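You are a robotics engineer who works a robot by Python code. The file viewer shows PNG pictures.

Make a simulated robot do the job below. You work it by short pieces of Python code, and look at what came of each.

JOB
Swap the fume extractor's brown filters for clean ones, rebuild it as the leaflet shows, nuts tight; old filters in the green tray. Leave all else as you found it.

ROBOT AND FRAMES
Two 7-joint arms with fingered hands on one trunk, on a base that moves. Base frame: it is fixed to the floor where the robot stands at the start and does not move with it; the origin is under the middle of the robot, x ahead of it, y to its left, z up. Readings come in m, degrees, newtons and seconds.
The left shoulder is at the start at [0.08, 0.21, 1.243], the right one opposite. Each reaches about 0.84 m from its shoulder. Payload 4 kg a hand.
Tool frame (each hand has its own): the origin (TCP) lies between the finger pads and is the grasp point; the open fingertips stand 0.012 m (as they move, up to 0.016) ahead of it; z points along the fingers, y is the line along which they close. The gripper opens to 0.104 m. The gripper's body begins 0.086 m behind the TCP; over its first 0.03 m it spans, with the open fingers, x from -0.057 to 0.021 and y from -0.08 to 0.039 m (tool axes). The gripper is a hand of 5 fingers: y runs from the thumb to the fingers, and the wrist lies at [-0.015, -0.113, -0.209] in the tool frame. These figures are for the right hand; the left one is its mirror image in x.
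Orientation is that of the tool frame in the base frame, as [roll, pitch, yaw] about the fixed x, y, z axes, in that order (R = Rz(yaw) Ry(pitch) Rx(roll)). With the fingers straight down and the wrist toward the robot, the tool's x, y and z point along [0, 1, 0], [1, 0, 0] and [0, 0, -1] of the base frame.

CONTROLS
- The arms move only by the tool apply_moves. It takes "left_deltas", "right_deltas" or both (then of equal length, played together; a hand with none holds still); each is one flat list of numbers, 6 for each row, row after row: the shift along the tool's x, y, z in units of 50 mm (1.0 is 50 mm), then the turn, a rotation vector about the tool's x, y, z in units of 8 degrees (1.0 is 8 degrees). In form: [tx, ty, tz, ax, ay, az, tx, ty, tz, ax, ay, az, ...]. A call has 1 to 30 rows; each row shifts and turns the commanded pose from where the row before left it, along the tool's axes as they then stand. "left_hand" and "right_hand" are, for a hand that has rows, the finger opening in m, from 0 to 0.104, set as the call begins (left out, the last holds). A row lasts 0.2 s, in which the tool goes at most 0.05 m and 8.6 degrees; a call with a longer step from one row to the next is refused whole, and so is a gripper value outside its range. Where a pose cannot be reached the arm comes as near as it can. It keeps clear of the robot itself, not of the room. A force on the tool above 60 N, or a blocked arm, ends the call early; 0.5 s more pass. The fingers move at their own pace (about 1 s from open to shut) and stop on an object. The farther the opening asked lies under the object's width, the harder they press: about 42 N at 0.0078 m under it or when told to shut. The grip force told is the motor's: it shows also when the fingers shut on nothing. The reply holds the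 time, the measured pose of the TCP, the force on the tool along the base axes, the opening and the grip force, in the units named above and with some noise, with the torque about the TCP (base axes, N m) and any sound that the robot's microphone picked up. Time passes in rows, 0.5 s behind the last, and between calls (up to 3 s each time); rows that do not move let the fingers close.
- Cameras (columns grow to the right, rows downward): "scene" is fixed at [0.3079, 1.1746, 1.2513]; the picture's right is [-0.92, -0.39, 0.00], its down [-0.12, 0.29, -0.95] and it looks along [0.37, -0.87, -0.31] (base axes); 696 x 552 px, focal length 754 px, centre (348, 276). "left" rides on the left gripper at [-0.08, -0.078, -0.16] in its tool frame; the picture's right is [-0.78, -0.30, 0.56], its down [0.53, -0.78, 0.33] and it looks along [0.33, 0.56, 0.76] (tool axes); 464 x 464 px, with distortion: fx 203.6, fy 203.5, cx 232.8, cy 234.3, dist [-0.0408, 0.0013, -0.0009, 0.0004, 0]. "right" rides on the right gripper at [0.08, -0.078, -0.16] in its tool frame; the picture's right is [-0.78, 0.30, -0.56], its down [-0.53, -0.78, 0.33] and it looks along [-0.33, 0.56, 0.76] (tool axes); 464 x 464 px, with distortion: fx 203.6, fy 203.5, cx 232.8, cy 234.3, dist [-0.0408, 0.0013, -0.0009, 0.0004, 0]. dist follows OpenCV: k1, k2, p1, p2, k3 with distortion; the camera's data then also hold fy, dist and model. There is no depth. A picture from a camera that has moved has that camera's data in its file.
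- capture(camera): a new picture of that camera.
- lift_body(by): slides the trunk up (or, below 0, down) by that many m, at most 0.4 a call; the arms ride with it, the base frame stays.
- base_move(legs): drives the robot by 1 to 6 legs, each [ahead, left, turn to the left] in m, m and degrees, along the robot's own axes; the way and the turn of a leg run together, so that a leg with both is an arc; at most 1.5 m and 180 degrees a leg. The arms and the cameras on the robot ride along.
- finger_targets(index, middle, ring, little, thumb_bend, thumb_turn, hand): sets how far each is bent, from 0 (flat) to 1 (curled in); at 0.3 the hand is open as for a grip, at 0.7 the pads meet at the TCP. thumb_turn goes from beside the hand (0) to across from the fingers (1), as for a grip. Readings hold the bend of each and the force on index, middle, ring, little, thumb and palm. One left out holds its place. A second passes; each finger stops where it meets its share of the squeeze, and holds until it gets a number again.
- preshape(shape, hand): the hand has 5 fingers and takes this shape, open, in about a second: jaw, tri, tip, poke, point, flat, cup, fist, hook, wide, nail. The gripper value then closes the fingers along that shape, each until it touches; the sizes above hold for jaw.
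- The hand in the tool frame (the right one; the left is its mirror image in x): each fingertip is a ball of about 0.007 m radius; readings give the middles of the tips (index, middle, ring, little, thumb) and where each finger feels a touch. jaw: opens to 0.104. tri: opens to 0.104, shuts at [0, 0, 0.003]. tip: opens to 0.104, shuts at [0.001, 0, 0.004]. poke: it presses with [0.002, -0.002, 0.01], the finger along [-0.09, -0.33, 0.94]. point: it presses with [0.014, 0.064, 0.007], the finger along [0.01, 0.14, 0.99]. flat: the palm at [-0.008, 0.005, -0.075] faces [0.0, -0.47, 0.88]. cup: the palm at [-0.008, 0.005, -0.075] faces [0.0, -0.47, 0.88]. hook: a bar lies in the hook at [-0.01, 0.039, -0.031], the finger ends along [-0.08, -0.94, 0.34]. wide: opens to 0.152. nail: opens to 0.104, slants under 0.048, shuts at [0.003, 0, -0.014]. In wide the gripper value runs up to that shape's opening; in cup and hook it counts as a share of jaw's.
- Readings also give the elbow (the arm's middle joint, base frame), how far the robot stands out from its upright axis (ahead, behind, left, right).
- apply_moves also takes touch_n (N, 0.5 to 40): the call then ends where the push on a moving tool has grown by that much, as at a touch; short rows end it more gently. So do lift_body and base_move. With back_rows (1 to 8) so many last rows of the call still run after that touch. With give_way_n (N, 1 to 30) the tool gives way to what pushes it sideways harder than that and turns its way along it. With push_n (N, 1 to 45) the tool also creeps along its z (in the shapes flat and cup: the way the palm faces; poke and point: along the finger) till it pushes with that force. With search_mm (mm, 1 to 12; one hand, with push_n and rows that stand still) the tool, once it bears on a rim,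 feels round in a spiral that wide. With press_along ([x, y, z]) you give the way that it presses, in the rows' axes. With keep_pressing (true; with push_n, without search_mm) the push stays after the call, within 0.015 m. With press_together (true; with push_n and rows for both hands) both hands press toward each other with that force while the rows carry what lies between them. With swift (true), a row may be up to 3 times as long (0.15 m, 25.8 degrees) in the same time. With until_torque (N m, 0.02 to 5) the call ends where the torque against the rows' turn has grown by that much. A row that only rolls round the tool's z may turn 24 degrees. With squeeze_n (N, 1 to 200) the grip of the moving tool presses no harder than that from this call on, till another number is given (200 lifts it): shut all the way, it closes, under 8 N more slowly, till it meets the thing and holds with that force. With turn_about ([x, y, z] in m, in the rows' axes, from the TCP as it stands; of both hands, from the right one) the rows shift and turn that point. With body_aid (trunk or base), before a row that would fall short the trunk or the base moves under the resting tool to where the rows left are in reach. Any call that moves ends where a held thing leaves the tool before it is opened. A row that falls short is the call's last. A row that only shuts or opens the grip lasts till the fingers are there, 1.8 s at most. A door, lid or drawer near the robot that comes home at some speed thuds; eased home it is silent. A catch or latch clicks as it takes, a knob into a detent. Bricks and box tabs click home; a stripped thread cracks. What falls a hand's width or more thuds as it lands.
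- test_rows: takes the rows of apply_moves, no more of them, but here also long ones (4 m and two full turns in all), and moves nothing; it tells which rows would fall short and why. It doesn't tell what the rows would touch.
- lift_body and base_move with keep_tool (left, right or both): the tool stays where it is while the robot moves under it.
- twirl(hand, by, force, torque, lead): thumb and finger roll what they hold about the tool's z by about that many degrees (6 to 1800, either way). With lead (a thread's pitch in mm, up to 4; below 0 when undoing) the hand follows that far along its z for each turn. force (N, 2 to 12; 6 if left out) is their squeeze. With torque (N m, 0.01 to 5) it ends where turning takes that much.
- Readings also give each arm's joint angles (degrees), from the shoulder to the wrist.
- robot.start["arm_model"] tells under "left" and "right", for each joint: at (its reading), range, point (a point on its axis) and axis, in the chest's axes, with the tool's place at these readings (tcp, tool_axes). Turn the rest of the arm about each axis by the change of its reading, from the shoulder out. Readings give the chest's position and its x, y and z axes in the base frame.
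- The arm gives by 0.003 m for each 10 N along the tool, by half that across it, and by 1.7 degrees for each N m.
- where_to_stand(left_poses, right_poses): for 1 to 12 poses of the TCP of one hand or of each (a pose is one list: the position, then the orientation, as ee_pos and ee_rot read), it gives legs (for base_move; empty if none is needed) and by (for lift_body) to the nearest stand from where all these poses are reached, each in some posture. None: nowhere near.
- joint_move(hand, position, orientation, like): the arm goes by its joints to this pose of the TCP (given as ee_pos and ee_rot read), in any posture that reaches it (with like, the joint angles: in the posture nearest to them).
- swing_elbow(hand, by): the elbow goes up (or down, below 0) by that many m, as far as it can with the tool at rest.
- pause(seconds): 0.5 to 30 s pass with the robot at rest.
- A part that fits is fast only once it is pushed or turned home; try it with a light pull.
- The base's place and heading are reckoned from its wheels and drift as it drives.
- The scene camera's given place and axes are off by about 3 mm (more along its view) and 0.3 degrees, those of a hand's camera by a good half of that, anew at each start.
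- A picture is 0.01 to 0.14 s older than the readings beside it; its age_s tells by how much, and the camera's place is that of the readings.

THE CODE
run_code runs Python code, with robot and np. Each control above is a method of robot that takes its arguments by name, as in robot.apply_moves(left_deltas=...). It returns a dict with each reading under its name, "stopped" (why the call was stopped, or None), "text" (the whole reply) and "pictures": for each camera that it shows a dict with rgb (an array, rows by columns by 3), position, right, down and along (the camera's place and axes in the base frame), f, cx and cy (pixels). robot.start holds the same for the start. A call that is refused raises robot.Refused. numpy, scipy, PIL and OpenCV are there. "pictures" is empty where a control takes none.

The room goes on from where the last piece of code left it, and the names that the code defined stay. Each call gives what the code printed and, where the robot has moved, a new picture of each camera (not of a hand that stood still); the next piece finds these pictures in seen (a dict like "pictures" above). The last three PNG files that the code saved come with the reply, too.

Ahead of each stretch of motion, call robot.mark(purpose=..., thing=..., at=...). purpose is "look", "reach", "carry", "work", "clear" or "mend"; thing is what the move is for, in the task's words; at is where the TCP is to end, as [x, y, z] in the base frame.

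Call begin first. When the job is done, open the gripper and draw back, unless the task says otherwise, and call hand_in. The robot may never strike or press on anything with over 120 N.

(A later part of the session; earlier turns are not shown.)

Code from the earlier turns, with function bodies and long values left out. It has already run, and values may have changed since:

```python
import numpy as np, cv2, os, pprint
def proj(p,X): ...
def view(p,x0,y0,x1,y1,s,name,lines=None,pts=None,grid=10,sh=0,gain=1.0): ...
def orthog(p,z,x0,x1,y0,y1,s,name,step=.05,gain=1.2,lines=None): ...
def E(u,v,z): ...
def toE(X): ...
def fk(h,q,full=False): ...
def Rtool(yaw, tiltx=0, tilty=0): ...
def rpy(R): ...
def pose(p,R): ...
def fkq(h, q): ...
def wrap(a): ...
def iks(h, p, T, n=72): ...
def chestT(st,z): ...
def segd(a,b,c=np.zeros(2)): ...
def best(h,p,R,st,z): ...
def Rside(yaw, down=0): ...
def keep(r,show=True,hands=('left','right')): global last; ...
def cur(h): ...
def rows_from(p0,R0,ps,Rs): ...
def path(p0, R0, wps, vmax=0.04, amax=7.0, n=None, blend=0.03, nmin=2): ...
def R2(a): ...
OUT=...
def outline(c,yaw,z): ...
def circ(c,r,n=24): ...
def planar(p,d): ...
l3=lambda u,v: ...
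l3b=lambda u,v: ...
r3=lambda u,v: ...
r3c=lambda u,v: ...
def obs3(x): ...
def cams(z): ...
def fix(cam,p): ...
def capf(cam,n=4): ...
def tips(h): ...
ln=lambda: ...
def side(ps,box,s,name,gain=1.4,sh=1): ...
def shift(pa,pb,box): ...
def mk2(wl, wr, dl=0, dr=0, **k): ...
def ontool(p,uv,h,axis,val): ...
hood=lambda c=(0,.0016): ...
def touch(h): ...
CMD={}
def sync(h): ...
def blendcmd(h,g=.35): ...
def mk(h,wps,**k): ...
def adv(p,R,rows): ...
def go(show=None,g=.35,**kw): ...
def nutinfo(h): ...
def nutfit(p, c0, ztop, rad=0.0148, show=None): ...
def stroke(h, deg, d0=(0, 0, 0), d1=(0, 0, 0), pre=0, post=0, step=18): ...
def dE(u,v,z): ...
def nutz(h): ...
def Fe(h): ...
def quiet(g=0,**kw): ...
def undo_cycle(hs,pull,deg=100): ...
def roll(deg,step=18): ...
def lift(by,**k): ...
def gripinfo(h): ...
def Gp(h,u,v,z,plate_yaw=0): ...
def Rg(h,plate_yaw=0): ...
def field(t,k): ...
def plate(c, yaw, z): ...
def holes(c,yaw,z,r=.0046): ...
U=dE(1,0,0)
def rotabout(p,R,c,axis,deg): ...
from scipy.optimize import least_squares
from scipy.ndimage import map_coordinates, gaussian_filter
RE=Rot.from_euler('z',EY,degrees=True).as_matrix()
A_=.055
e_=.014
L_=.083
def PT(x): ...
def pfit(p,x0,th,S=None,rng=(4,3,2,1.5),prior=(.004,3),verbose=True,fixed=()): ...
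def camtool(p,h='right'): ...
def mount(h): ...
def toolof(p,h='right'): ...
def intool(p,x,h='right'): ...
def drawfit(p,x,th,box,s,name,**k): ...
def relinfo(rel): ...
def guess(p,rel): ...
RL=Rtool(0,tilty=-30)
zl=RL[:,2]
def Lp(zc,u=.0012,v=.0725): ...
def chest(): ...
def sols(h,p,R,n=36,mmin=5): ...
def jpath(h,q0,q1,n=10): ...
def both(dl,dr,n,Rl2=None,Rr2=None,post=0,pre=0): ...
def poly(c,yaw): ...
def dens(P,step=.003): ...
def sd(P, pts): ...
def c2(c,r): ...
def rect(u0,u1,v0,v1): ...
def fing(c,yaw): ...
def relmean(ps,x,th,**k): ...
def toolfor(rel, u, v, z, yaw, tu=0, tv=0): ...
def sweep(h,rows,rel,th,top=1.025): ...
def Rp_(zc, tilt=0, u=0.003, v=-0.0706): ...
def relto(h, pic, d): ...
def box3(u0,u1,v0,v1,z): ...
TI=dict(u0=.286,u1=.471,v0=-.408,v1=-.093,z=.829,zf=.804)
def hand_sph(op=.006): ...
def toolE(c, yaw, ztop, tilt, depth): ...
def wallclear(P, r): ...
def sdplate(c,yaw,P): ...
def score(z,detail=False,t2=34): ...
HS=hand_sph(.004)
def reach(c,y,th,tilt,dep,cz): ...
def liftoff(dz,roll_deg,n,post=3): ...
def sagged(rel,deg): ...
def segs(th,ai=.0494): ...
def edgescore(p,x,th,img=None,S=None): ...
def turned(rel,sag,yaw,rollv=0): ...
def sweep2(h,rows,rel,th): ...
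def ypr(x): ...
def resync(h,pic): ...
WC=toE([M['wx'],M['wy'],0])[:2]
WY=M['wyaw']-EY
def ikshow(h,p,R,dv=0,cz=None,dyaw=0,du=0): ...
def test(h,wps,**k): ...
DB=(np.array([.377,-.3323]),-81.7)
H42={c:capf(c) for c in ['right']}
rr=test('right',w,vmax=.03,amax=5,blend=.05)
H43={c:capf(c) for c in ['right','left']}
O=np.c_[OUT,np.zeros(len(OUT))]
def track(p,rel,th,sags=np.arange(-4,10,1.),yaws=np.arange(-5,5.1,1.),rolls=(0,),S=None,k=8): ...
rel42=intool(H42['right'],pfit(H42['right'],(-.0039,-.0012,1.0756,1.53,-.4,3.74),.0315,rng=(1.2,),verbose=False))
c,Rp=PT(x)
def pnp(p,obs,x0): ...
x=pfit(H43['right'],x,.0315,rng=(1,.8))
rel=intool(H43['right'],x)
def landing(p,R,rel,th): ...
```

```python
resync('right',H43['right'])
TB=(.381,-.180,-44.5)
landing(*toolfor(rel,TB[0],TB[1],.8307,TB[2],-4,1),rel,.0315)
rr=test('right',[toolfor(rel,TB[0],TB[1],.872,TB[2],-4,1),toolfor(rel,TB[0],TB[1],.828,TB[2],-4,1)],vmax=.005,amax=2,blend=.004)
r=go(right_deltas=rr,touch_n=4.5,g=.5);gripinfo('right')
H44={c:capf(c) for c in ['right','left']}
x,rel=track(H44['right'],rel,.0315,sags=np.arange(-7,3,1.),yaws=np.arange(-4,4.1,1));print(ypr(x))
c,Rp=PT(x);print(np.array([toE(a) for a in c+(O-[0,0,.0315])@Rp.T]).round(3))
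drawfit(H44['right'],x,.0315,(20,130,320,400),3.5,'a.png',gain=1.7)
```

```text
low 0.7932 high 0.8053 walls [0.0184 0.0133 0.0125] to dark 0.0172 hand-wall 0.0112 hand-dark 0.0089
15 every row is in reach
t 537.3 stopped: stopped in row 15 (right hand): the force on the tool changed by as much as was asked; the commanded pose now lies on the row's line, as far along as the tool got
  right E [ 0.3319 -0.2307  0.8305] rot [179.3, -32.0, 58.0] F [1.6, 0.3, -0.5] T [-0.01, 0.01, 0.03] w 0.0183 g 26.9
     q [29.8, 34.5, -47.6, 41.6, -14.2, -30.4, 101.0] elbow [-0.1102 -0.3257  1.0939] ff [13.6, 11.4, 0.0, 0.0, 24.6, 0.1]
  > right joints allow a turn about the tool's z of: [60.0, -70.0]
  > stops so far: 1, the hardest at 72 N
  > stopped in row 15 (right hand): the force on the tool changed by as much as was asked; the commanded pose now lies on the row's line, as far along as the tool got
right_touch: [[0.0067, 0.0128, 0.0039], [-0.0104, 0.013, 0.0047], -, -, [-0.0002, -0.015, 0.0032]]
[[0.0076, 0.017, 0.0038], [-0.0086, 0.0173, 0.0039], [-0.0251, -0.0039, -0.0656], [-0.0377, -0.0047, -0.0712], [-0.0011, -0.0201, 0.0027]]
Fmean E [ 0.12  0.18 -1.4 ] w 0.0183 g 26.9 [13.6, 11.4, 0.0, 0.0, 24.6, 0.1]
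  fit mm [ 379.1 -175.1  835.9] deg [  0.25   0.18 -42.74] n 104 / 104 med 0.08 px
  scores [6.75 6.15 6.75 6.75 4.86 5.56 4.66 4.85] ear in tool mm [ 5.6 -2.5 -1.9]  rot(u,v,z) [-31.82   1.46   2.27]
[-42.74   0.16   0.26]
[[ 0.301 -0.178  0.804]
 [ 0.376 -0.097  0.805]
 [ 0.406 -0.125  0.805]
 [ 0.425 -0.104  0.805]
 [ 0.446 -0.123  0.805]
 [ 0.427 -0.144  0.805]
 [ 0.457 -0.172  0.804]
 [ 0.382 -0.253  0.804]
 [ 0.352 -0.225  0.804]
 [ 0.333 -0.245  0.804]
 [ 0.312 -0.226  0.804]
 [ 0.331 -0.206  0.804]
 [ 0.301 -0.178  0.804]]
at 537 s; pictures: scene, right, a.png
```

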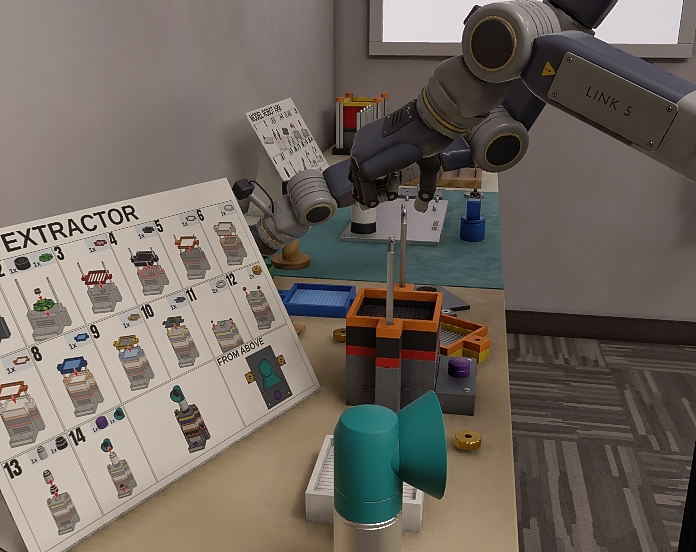

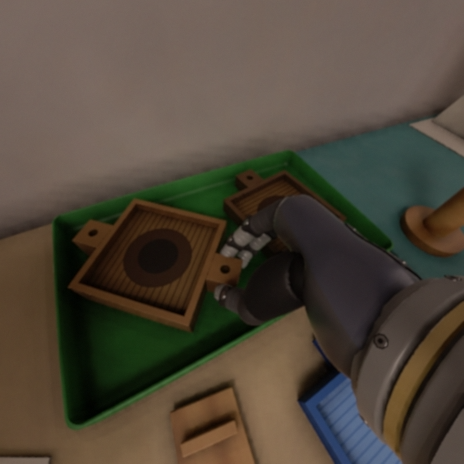

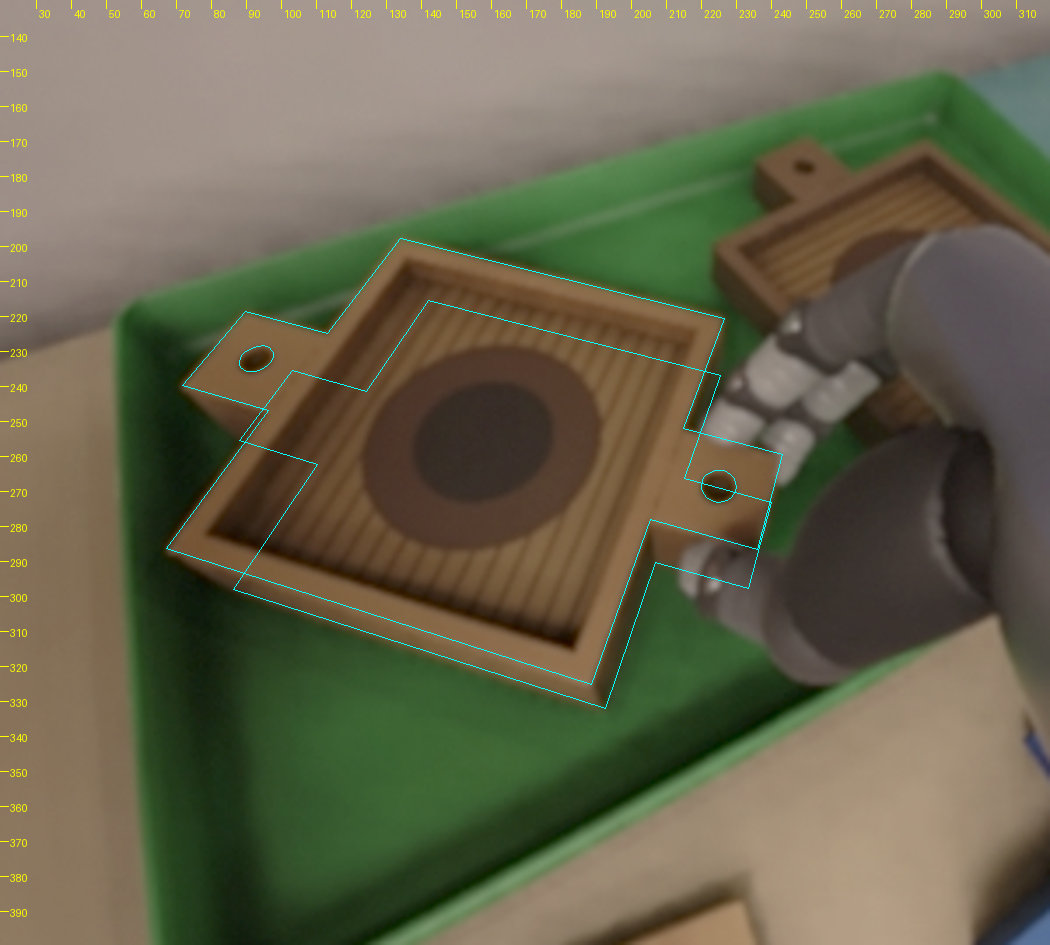

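```python
BR_x=x.copy()
resync('right',H44['right']);resync('left',H44['left'])
pe,Re=toolE(WC,WY,.8315,2,.009);WG=(E(*pe),RE@Re);print(pe)
p,R=CMD['right']
wr=[(p+dE(0,0,.05),R),(E(.16,-.20,1.0),Rtool(-18,tilty=16)),(E(0,-.06,1.075),Rtool(3,tilty=6)),(E(-.002,.172,1.06),WG[1]),(WG[0]+dE(0,.004,.045),WG[1])]
rr=[0.]*12+mk('right',wr,vmax=.044,amax=7.5,blend=.04);n=len(rr)//6
LW=E(-.01,.385,1.09)
rl=mk('left',[(LW,RL)],n=12);rl=[0.]*12+rl+[0.]*6*(n-14)
print(n,robot.test_rows(left_deltas=rl,right_deltas=rr)['text'])
HS2=np.vstack([hand_sph(.009),[(-.045,0,-.085,.013),(-.045,-.03,-.105,.013),(-.015,-.06,-.14,.042),(-.015,-.113,-.209,.055)]])
def handsweep(h,rows,top=.9192):
    p,R=CMD[h];H_=HS2*([1,1,1,1] if h=='right' else [-1,1,1,1])
    for i,row in enumerate(np.reshape(rows,(-1,6))):
        p,R=adv(p,R,row);Q=np.array([toE(a) for a in p+H_[:,:3]@R.T])
        rod=min((np.hypot(np.hypot(Q[:,0]-.001,Q[:,1]-s*.069-.001)-.004,np.maximum(0,Q[:,2]-1.025))-H_[:,3]).min() for s in (1,-1))
        stk=(np.hypot(np.maximum(0,sdplate(np.array([.001,.001]),0,Q)),np.maximum(0,Q[:,2]-top))-H_[:,3]).min()
        print(i,toE(p).round(3),'rod %.3f stack %.3f'%(rod,stk))
handsweep('right',rr)
```

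```text
[0.0005 0.1651 0.8265]
25 every row is in reach
left fingertips at the last pose, as now bent (base frame): [[0.528, 0.697, 1.087], [0.487, 0.722, 1.127], [0.48, 0.739, 1.126], [0.476, 0.752, 1.127], [0.468, 0.684, 1.089]]
right fingertips at the last pose, as now bent (base frame): [[0.572, 0.493, 0.869], [0.576, 0.477, 0.868], [0.56, 0.454, 0.938], [0.562, 0.442, 0.942], [0.538, 0.476, 0.87]]
0 [ 0.332 -0.23   0.831] rod 0.174 stack 0.171
1 [ 0.332 -0.23   0.831] rod 0.174 stack 0.171
2 [ 0.332 -0.23   0.843] rod 0.174 stack 0.175
3 [ 0.323 -0.229  0.876] rod 0.171 stack 0.188
4 [ 0.297 -0.224  0.905] rod 0.164 stack 0.198
5 [ 0.262 -0.218  0.929] rod 0.159 stack 0.207
6 [ 0.228 -0.212  0.953] rod 0.161 stack 0.195
7 [ 0.193 -0.206  0.977] rod 0.169 stack 0.177
8 [ 0.16  -0.194  0.998] rod 0.156 stack 0.161
9 [ 0.129 -0.173  1.015] rod 0.121 stack 0.143
10 [ 0.099 -0.146  1.029] rod 0.084 stack 0.125
11 [ 0.068 -0.12   1.043] rod 0.052 stack 0.120
12 [ 0.038 -0.094  1.057] rod 0.028 stack 0.127
13 [ 0.012 -0.065  1.069] rod 0.035 stack 0.139
14 [ 0.    -0.029  1.073] rod 0.050 stack 0.142
15 [-0.001  0.013  1.07 ] rod 0.057 stack 0.139
16 [-0.001  0.056  1.068] rod 0.037 stack 0.137
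17 [-0.001  0.098  1.065] rod 0.038 stack 0.135
18 [-0.002  0.14   1.061] rod 0.063 stack 0.139
19 [-0.002  0.165  1.043] rod 0.065 stack 0.134
20 [-0.001  0.171  1.006] rod 0.049 stack 0.108
21 [-0.001  0.171  0.964] rod 0.041 stack 0.082
22 [-0.     0.17   0.921] rod 0.035 stack 0.049
23 [0.    0.169 0.884] rod 0.034 stack 0.034
24 [0.001 0.169 0.871] rod 0.034 stack 0.032
at 537 s; pictures: scene
```

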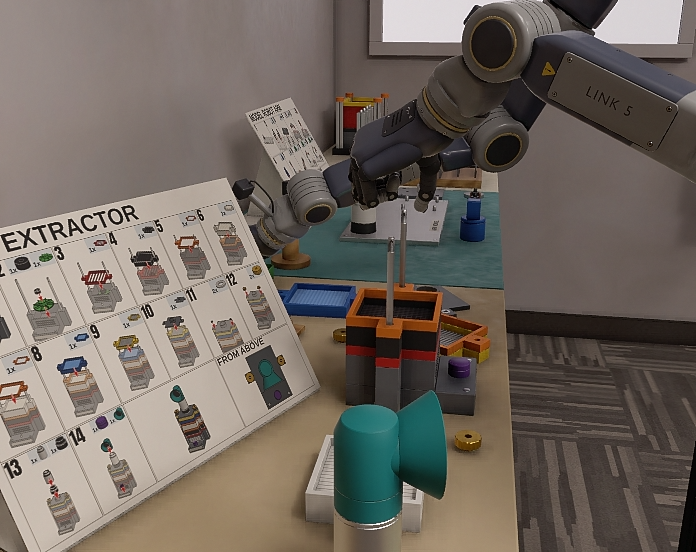

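```python
robot.mark(purpose='reach',thing='the clean white filter, by its right ear',at=list(WG[0]))
r=go(left_deltas=rl,right_deltas=rr,right_hand=.045,g=.7)
H45={c:capf(c) for c in ['left','right','scene']}
x=pfit(H45['right'],(WC[0],WC[1],.8315,0,0,WY),.0315,rng=(3,2,1.5,1));print(relinfo(intool(H45['right'],x)))
drawfit(H45['right'],x,.0315,(30,150,300,400),3.8,'a.png',gain=1.)
```

```text
t 543.7 stopped: None
  left E [-0.0109  0.3846  1.0927] rot [-179.8, 30.2, 103.2] F [0.1, 0.0, 0.4] T [0.0, -0.04, 0.0] w 0.0436 g 0.1
     q [78.5, 58.7, -66.1, 78.4, 92.7, -78.5, -14.3] elbow [-0.3943  0.391   1.1848] ff [0.0, 0.1, 0.1, 0.0, 0.0, 0.1]
  right E [-0.0023  0.1671  0.8739] rot [179.8, -2.0, 104.4] F [0.3, -0.5, 0.2] T [-0.02, 0.01, 0.03] w 0.0459 g 0.0
     q [-26.9, 39.5, -60.1, 57.7, -3.9, -80.1, 94.3] elbow [-0.1099 -0.1594  1.1104] ff [0.0, 0.0, 0.0, 0.0, 0.1, 0.0]
  > left joints allow a turn about the tool's z of: [70.0, -170.0]
  > right joints allow a turn about the tool's z of: [50.0, -150.0]
  > stops so far: 1, the hardest at 72 N
    left measured-commanded mm [-0.8623 -0.4304  2.7   ] deg [-0.23  0.12  0.19]
    right measured-commanded mm [-2.8799 -2.059   2.4024] deg [ 0.05 -0.19  0.38]
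  fit mm [ -0.8 237.  832.5] deg [-0.12  0.28  1.16] n 104 / 104 med 0.01 px
ear in tool mm [ 0.4  0.8 42.1]  rot(u,v,z) [-1.98  0.38 -0.4 ]
at 544 s; pictures: scene, right, left, a.png
```

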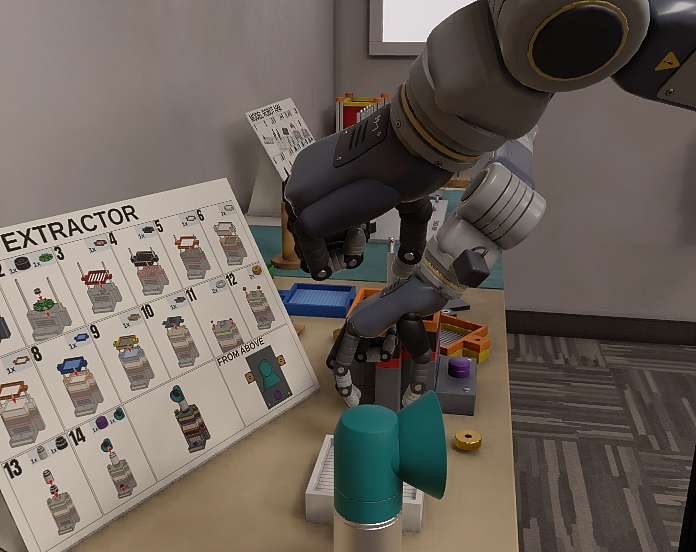

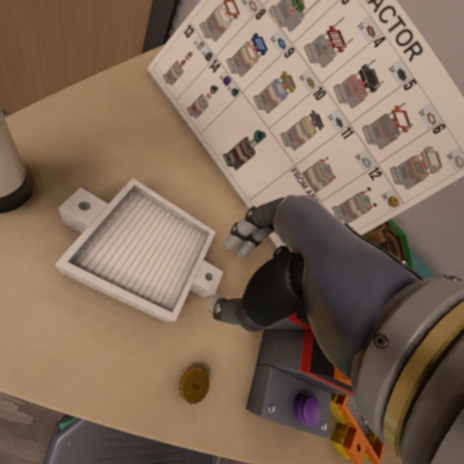

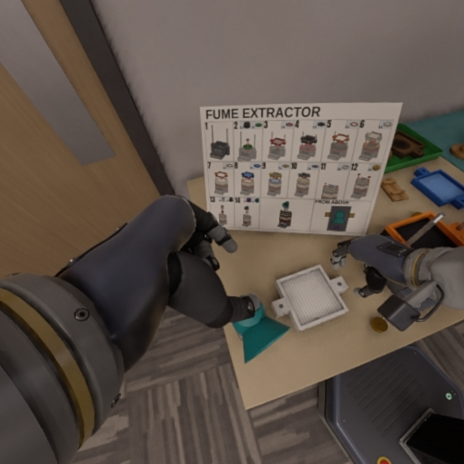

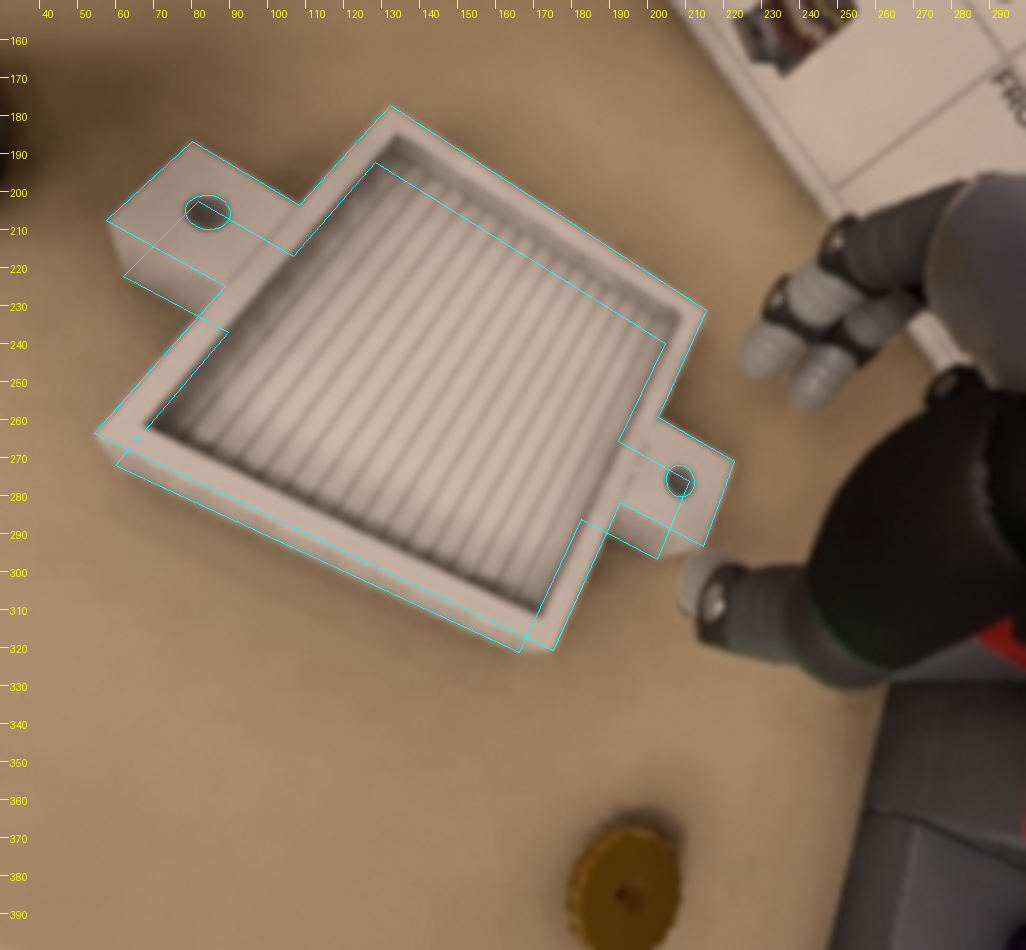

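```python
def earof(rel): return rel[0]+rel[1]@np.array([0,-.069,0])
def toear(pic,x,want,tilt=None):
    # tool pose at which the fitted plate's right hole (top) lies at `want` in the tool frame, square to the ear
    c,Rp=PT(x);P_,R_=toolof(pic);yaw=ypr(x)[0]
    R=Rtool(yaw,tilty=tilt) if tilt is not None else R_
    return c+Rp@np.array([0,-.069,0])-R@np.array(want),R
resync('right',H45['right'])
WG=toear(H45['right'],x,(.0034,-.0021,-.0055),2)
r=go(right_deltas=mk('right',[(WG[0]+dE(0,-.0005,.022),WG[1]),WG],vmax=.007,blend=.004),touch_n=5,squeeze_n=27,g=.3)
H46={c:capf(c) for c in ['right']}
x=pfit(H46['right'],x,.0315,rng=(2,1.5,1));rel=intool(H46['right'],x);print(relinfo(rel))
e=earof(rel)
if not r['stopped'] and .002<e[0]<.0046 and abs(e[2]+.0055)<.002:
    r=go(right_deltas=[0.]*24,right_hand=0.,g=.1);gripinfo('right')
    H47={c:capf(c) for c in ['right']}
    x=pfit(H47['right'],x,.0315,rng=(2,1.5,1));rel=intool(H47['right'],x);print(relinfo(rel))
    drawfit(H47['right'],x,.0315,(20,130,300,400),3.6,'a.png',gain=1.)
```

```text
t 546.8 stopped: None
  right E [0.0023 0.1637 0.8248] rot [179.9, -1.8, 103.9] F [0.3, 0.2, 1.2] T [0.02, -0.03, 0.0] w 0.0459 g 0.1
     q [-30.7, 38.8, -59.4, 47.1, -4.8, -71.9, 98.3] elbow [-0.1199 -0.1544  1.1074] ff [0.0, 0.1, 0.0, 0.0, 0.0, 0.0]
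  > right joints allow a turn about the tool's z of: [40.0, -80.0]
  > stops so far: 1, the hardest at 72 N
    right measured-commanded mm [-0.484  -1.1386 -2.2576] deg [-0.17 -0.15 -0.18]
  fit mm [ -1.7 237.  831.8] deg [-0.18  0.21  1.1 ] n 104 / 104 med 0.02 px
ear in tool mm [ 3.6 -2.4 -6.9]  rot(u,v,z) [-1.99  0.22  0.09]
t 548.9 stopped: None
  right E [0.0023 0.1636 0.8247] rot [179.8, -1.8, 103.9] F [0.4, 0.2, 0.0] T [-0.01, -0.08, -0.01] w 0.0201 g 26.6
     q [-30.7, 38.8, -59.4, 47.1, -4.8, -71.9, 98.4] elbow [-0.1199 -0.1544  1.1074] ff [11.4, 15.1, 0.0, 0.0, 26.6, 0.0]
  > right joints allow a turn about the tool's z of: [40.0, -80.0]
  > stops so far: 1, the hardest at 72 N
    right measured-commanded mm [-0.3612 -0.8945 -1.6803] deg [-0.09 -0.2  -0.13]
right_touch: [[0.0082, 0.0136, 0.0039], [-0.0076, 0.0136, 0.0045], -, -, [0.0007, -0.0149, 0.0035]]
[[0.0087, 0.0177, 0.0039], [-0.0058, 0.0167, 0.0042], [-0.0253, -0.0072, -0.0619], [-0.0357, -0.0067, -0.0684], [0.0007, -0.019, 0.0031]]
Fmean E [0.02 0.09 0.16] w 0.0201 g 26.6 [11.4, 15.1, 0.0, 0.0, 26.6, 0.0]
  fit mm [ -0.2 237.3 831.7] deg [-0.16  0.23  0.06] n 104 / 104 med 0.01 px
ear in tool mm [ 3.9 -2.1 -7. ]  rot(u,v,z) [-1.95  0.29 -0.99]
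at 549 s; pictures: scene, right, a.png
```

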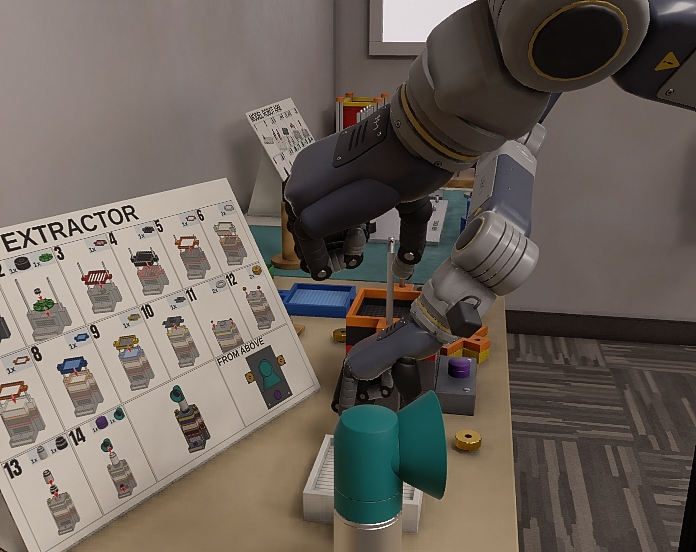

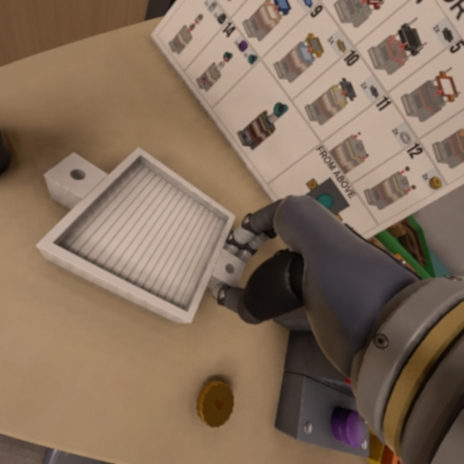

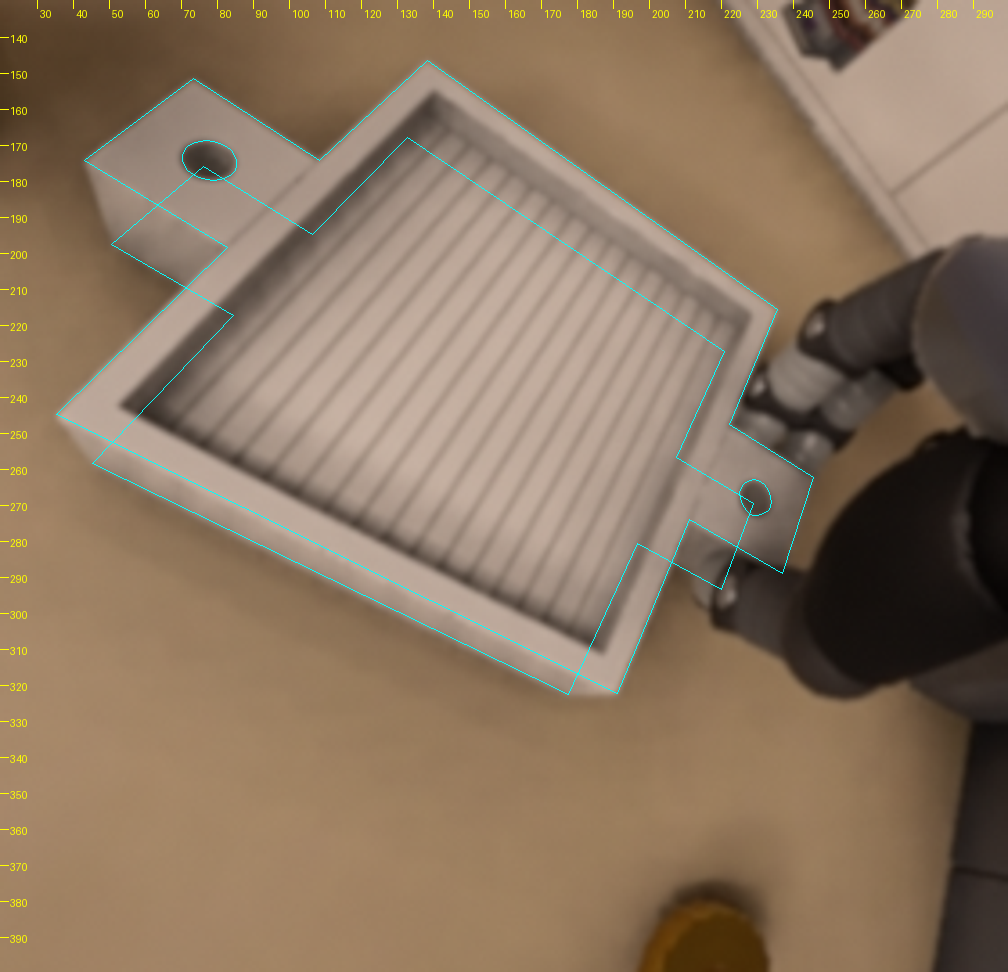

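```python
robot.mark(purpose='carry',thing='the clean white filter',at=list(E(.002,-.072,.946)))
resync('right',H47['right']);p,R=CMD['right'];cpt=p+R@np.array([0,0,.004])
a=rotabout(p,R,cpt,U,6);b=rotabout(p,R,cpt,U,11.5)
rr=test('right',[(a[0]+dE(0,.002,.022),a[1]),(b[0]+dE(0,.009,.065),b[1])],vmax=.012,amax=2.5,blend=.005);handsweep('right',rr)
r=go(right_deltas=rr+[0.]*12,g=.3);gripinfo('right')
H48={c:capf(c) for c in ['right']}
x,rel=track(H48['right'],rel,.0315,sags=np.arange(4,22,1.),yaws=np.arange(-8,7.1,1));print(ypr(x))
drawfit(H48['right'],x,.0315,(20,130,300,400),3.6,'a.png',gain=1.)
```

```text
8 every row is in reach
0 [0.002 0.164 0.827] rod 0.029 stack 0.019
1 [0.002 0.165 0.835] rod 0.026 stack 0.016
2 [0.002 0.166 0.844] rod 0.024 stack 0.014
3 [0.002 0.167 0.854] rod 0.023 stack 0.015
4 [0.002 0.169 0.865] rod 0.023 stack 0.019
5 [0.002 0.17  0.876] rod 0.022 stack 0.023
6 [0.002 0.172 0.886] rod 0.022 stack 0.028
7 [0.002 0.173 0.89 ] rod 0.022 stack 0.030
t 551.1 stopped: None
  right E [0.0023 0.1732 0.8898] rot [-180.0, -13.4, 103.9] F [-0.4, 0.1, -1.1] T [-0.07, -0.02, 0.03] w 0.0198 g 27.1
     q [-18.6, 34.1, -61.3, 67.6, -8.4, -73.9, 97.6] elbow [-0.1175 -0.194   1.094 ] ff [10.7, 15.2, 0.0, 0.1, 25.8, 0.0]
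  > right joints allow a turn about the tool's z of: [90.0, -80.0]
  > stops so far: 1, the hardest at 72 N
    right measured-commanded mm [0.2062 0.658  0.0906] deg [0.03 0.33 0.01]
right_touch: [[0.0101, 0.0127, 0.0039], [-0.0084, 0.0131, 0.0043], -, -, [0.0007, -0.0147, 0.0034]]
[[0.0087, 0.0177, 0.0039], [-0.0077, 0.0168, 0.0033], [-0.0248, -0.0057, -0.0647], [-0.0364, -0.0058, -0.0704], [0.0007, -0.019, 0.0031]]
Fmean E [ 0.03 -0.07 -1.16] w 0.0198 g 27.1 [10.7, 15.2, 0.0, 0.1, 25.8, 0.0]
  fit mm [  0.2 244.4 900.5] deg [3.1  1.23 0.83] n 104 / 104 med 0.06 px
  scores [8.38 7.78 8.38 8.38 7.47 6.04 7.31 7.79] ear in tool mm [ 6.  -2.1 -6.2]  rot(u,v,z) [-10.2    1.07  -0.27]
[0.79 3.11 1.21]
at 551 s; pictures: scene, right, a.png
```

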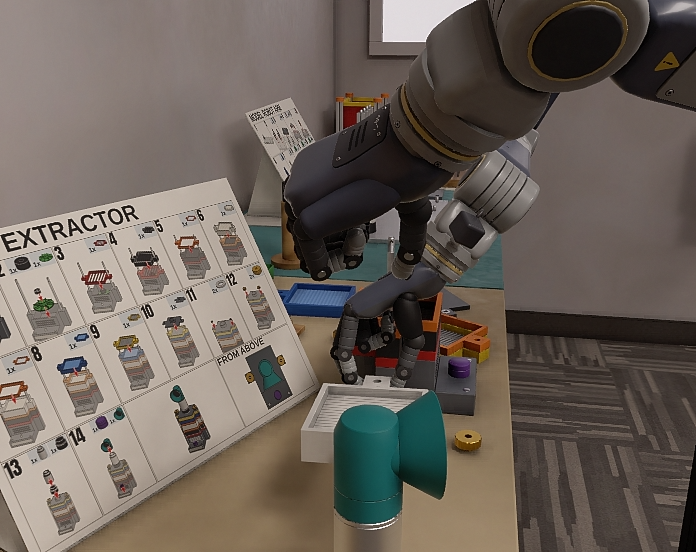

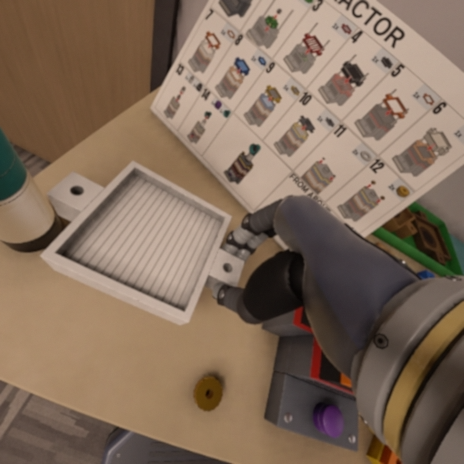

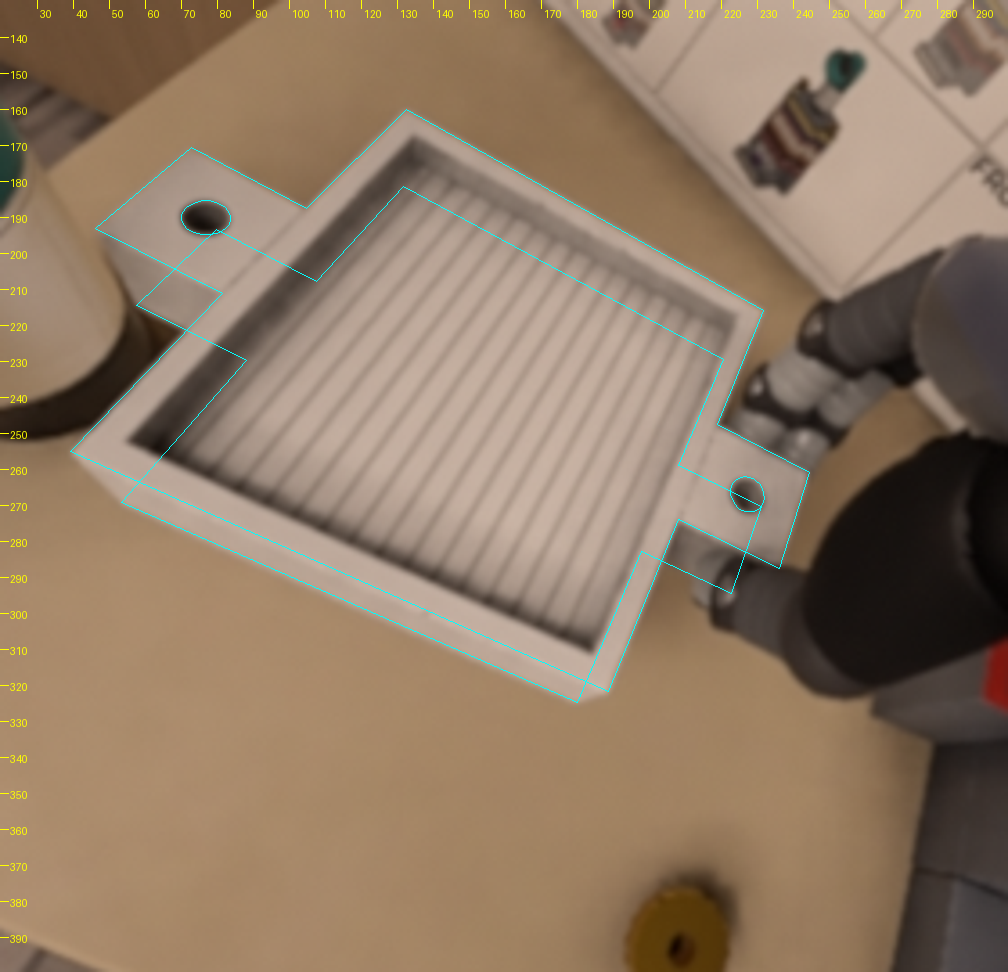

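```python
resync('right',H48['right']);sync('left');CMD['left']=(CMD['left'][0],CMD['left'][1])
w=[toolfor(rel,0,.238,1.085,0,2.5),toolfor(rel,.0005,.0005,1.080,0,2)]
rr=mk('right',w,vmax=.032,amax=5,blend=.04);n=len(rr)//6
LG=Lp(1.070);LH=LG-zl*.045
rl=[0.]*6*7+mk('left',[(LH,RL)],n=n-7)
t=robot.test_rows(left_deltas=rl,right_deltas=rr)['text'];print(n,t.split('\n')[0]);sweep('right',rr,rel,.0315);handsweep('right',rr)
p,R=CMD['left'];pr,Rr=CMD['right']
for a,b in zip(np.reshape(rl,(-1,6)),np.reshape(rr,(-1,6))):
    p,R=adv(p,R,a);pr,Rr=adv(pr,Rr,b);ear=pr+Rr@(rel[0]+rel[1]@np.array([0,.083,0]));print((toE(p)-toE(ear)).round(3),end=' ')
```

```text
15 every row is in reach
0 c [-0.     0.245  0.91 ] low 0.874 stack 0.079 step 9
1 c [-0.     0.244  0.938] low 0.902 stack 0.078 step 28
2 c [-0.     0.242  0.969] low 0.933 stack 0.077 step 32
3 c [-0.     0.241  1.001] low 0.965 stack 0.076 step 32
4 c [-0.     0.24   1.032] low 0.997 stack 0.075 step 32
5 c [-0.     0.236  1.061] low 1.025 stack 0.070 step 29
6 c [0.    0.221 1.078] low 1.043 stack 0.056 step 23
7 c [0.    0.196 1.084] low 1.049 stack 0.030 step 26
8 c [0.    0.164 1.083] low 1.049 stack -0.001 step 32
9 c [0.    0.133 1.083] low 1.048 stack -0.014 step 32
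10 c [0.    0.101 1.082] low 1.047 stack -0.039 step 32
11 c [0.    0.069 1.081] low 1.047 stack -0.044 step 32
12 c [0.    0.038 1.081] low 1.046 stack -0.038 step 32
13 c [0.   0.01 1.08] low 1.046 stack -0.010 step 28
14 c [0.    0.001 1.08 ] low 1.046 stack -0.001 step 9
0 [0.003 0.171 0.899] rod 0.021 stack 0.030
1 [0.003 0.17  0.927] rod 0.020 stack 0.042
2 [0.003 0.169 0.958] rod 0.020 stack 0.067
3 [0.003 0.168 0.99 ] rod 0.036 stack 0.094
4 [0.002 0.167 1.022] rod 0.043 stack 0.116
5 [0.002 0.162 1.05 ] rod 0.059 stack 0.138
6 [0.002 0.148 1.068] rod 0.067 stack 0.147
7 [0.002 0.123 1.074] rod 0.059 stack 0.146
8 [0.002 0.091 1.073] rod 0.044 stack 0.142
9 [0.002 0.059 1.073] rod 0.043 stack 0.141
10 [0.003 0.028 1.072] rod 0.053 stack 0.141
11 [ 0.003 -0.004  1.072] rod 0.065 stack 0.140
12 [ 0.003 -0.036  1.071] rod 0.046 stack 0.139
13 [ 0.003 -0.064  1.07 ] rod 0.040 stack 0.140
14 [ 0.003 -0.073  1.07 ] rod 0.040 stack 0.140
[-0.009  0.057  0.178] [-0.01   0.058  0.151] [-0.01   0.06   0.119] [-0.01   0.061  0.088] [-0.01   0.062  0.057] [-0.01   0.066  0.028] [-0.011  0.081  0.011] [-0.01   0.093  0.006] [-0.008  0.084  0.01 ] [-0.006  0.071  0.013] [-0.004  0.057  0.017] [-0.003  0.043  0.021] [-0.001  0.03   0.025] [0.001 0.018 0.028] [0.002 0.014 0.03 ]
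at 551 s; pictures: scene
```

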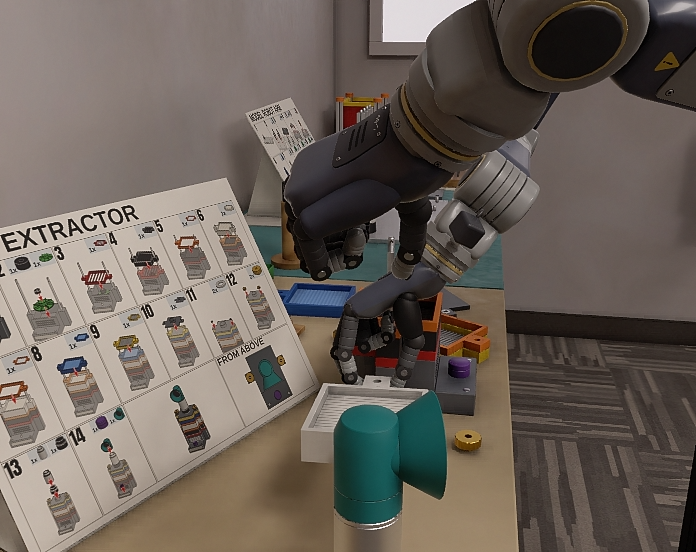

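```python
r=go(left_deltas=rl,right_deltas=rr,g=.6);gripinfo('right')
H49={c:capf(c,6) for c in ['left','right','scene']}
x,rel=track(H49['right'],rel,.0315,sags=np.arange(-2,10,1.),yaws=np.arange(-8,7.1,1));print(ypr(x))
drawfit(H49['right'],x,.0315,(20,130,300,400),3.6,'a.png',gain=1.)
drawfit(H49['left'],x,.0315,(190,150,430,390),4.2,'b.png',gain=1.)
drawfit(H49['scene'],x,.0315,(320,130,480,330),5,'c.png',gain=1.2)
```

```text
t 555.3 stopped: None
  left E [0.0004 0.0987 1.1116] rot [179.7, 29.9, 102.8] F [-0.5, -0.9, -0.5] T [0.01, 0.02, -0.03] w 0.0436 g 0.1
     q [64.4, 49.3, -81.5, 119.9, 58.2, -68.6, 40.4] elbow [-0.3391  0.3639  1.1495] ff [0.0, 0.0, 0.0, 0.1, 0.0, 0.1]
  right E [ 0.0005 -0.0733  1.0674] rot [178.6, -12.3, 103.3] F [0.1, -0.1, -1.6] T [-0.1, -0.05, -0.01] w 0.0195 g 26.9
     q [43.5, 5.7, -75.1, 131.5, -14.6, -97.6, 44.9] elbow [-0.2461 -0.2964  1.0498] ff [9.5, 16.3, 0.0, 0.0, 25.7, 0.1]
  > left joints allow a turn about the tool's z of: [200.0, -130.0]
  > right joints allow a turn about the tool's z of: [20.0, -270.0]
  > stops so far: 1, the hardest at 72 N
    left measured-commanded mm [-1.8484  1.7366 -0.8352] deg [ 0.16 -0.23  0.04]
    right measured-commanded mm [-2.222  -0.3204 -2.8869] deg [ 0.16 -0.24 -0.04]
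right_touch: [[0.0084, 0.0122, 0.0041], [-0.0084, 0.0132, 0.0037], -, -, [-0.0019, -0.0151, 0.0024]]
[[0.0082, 0.017, 0.0043], [-0.009, 0.017, 0.0034], [-0.0248, -0.0057, -0.0647], [-0.0364, -0.0058, -0.0704], [-0.0024, -0.0196, 0.0035]]
Fmean E [ 0.03 -0.07 -1.16] w 0.0195 g 26.9 [9.5, 16.3, 0.0, 0.0, 25.7, 0.1]
  fit mm [  -6.9   -2.7 1072.4] deg [-1.14 -1.08  3.58] n 97 / 104 med 0.08 px
  scores [7.9  6.65 6.08 7.41 6.25 6.9  5.94 6.98] ear in tool mm [ 4.1 -2.8 -5.8]  rot(u,v,z) [-13.24   0.5    3.43]
[ 3.57 -1.17 -1.05]
at 555 s; pictures: scene, right, left, a.png, b.png, c.png
```

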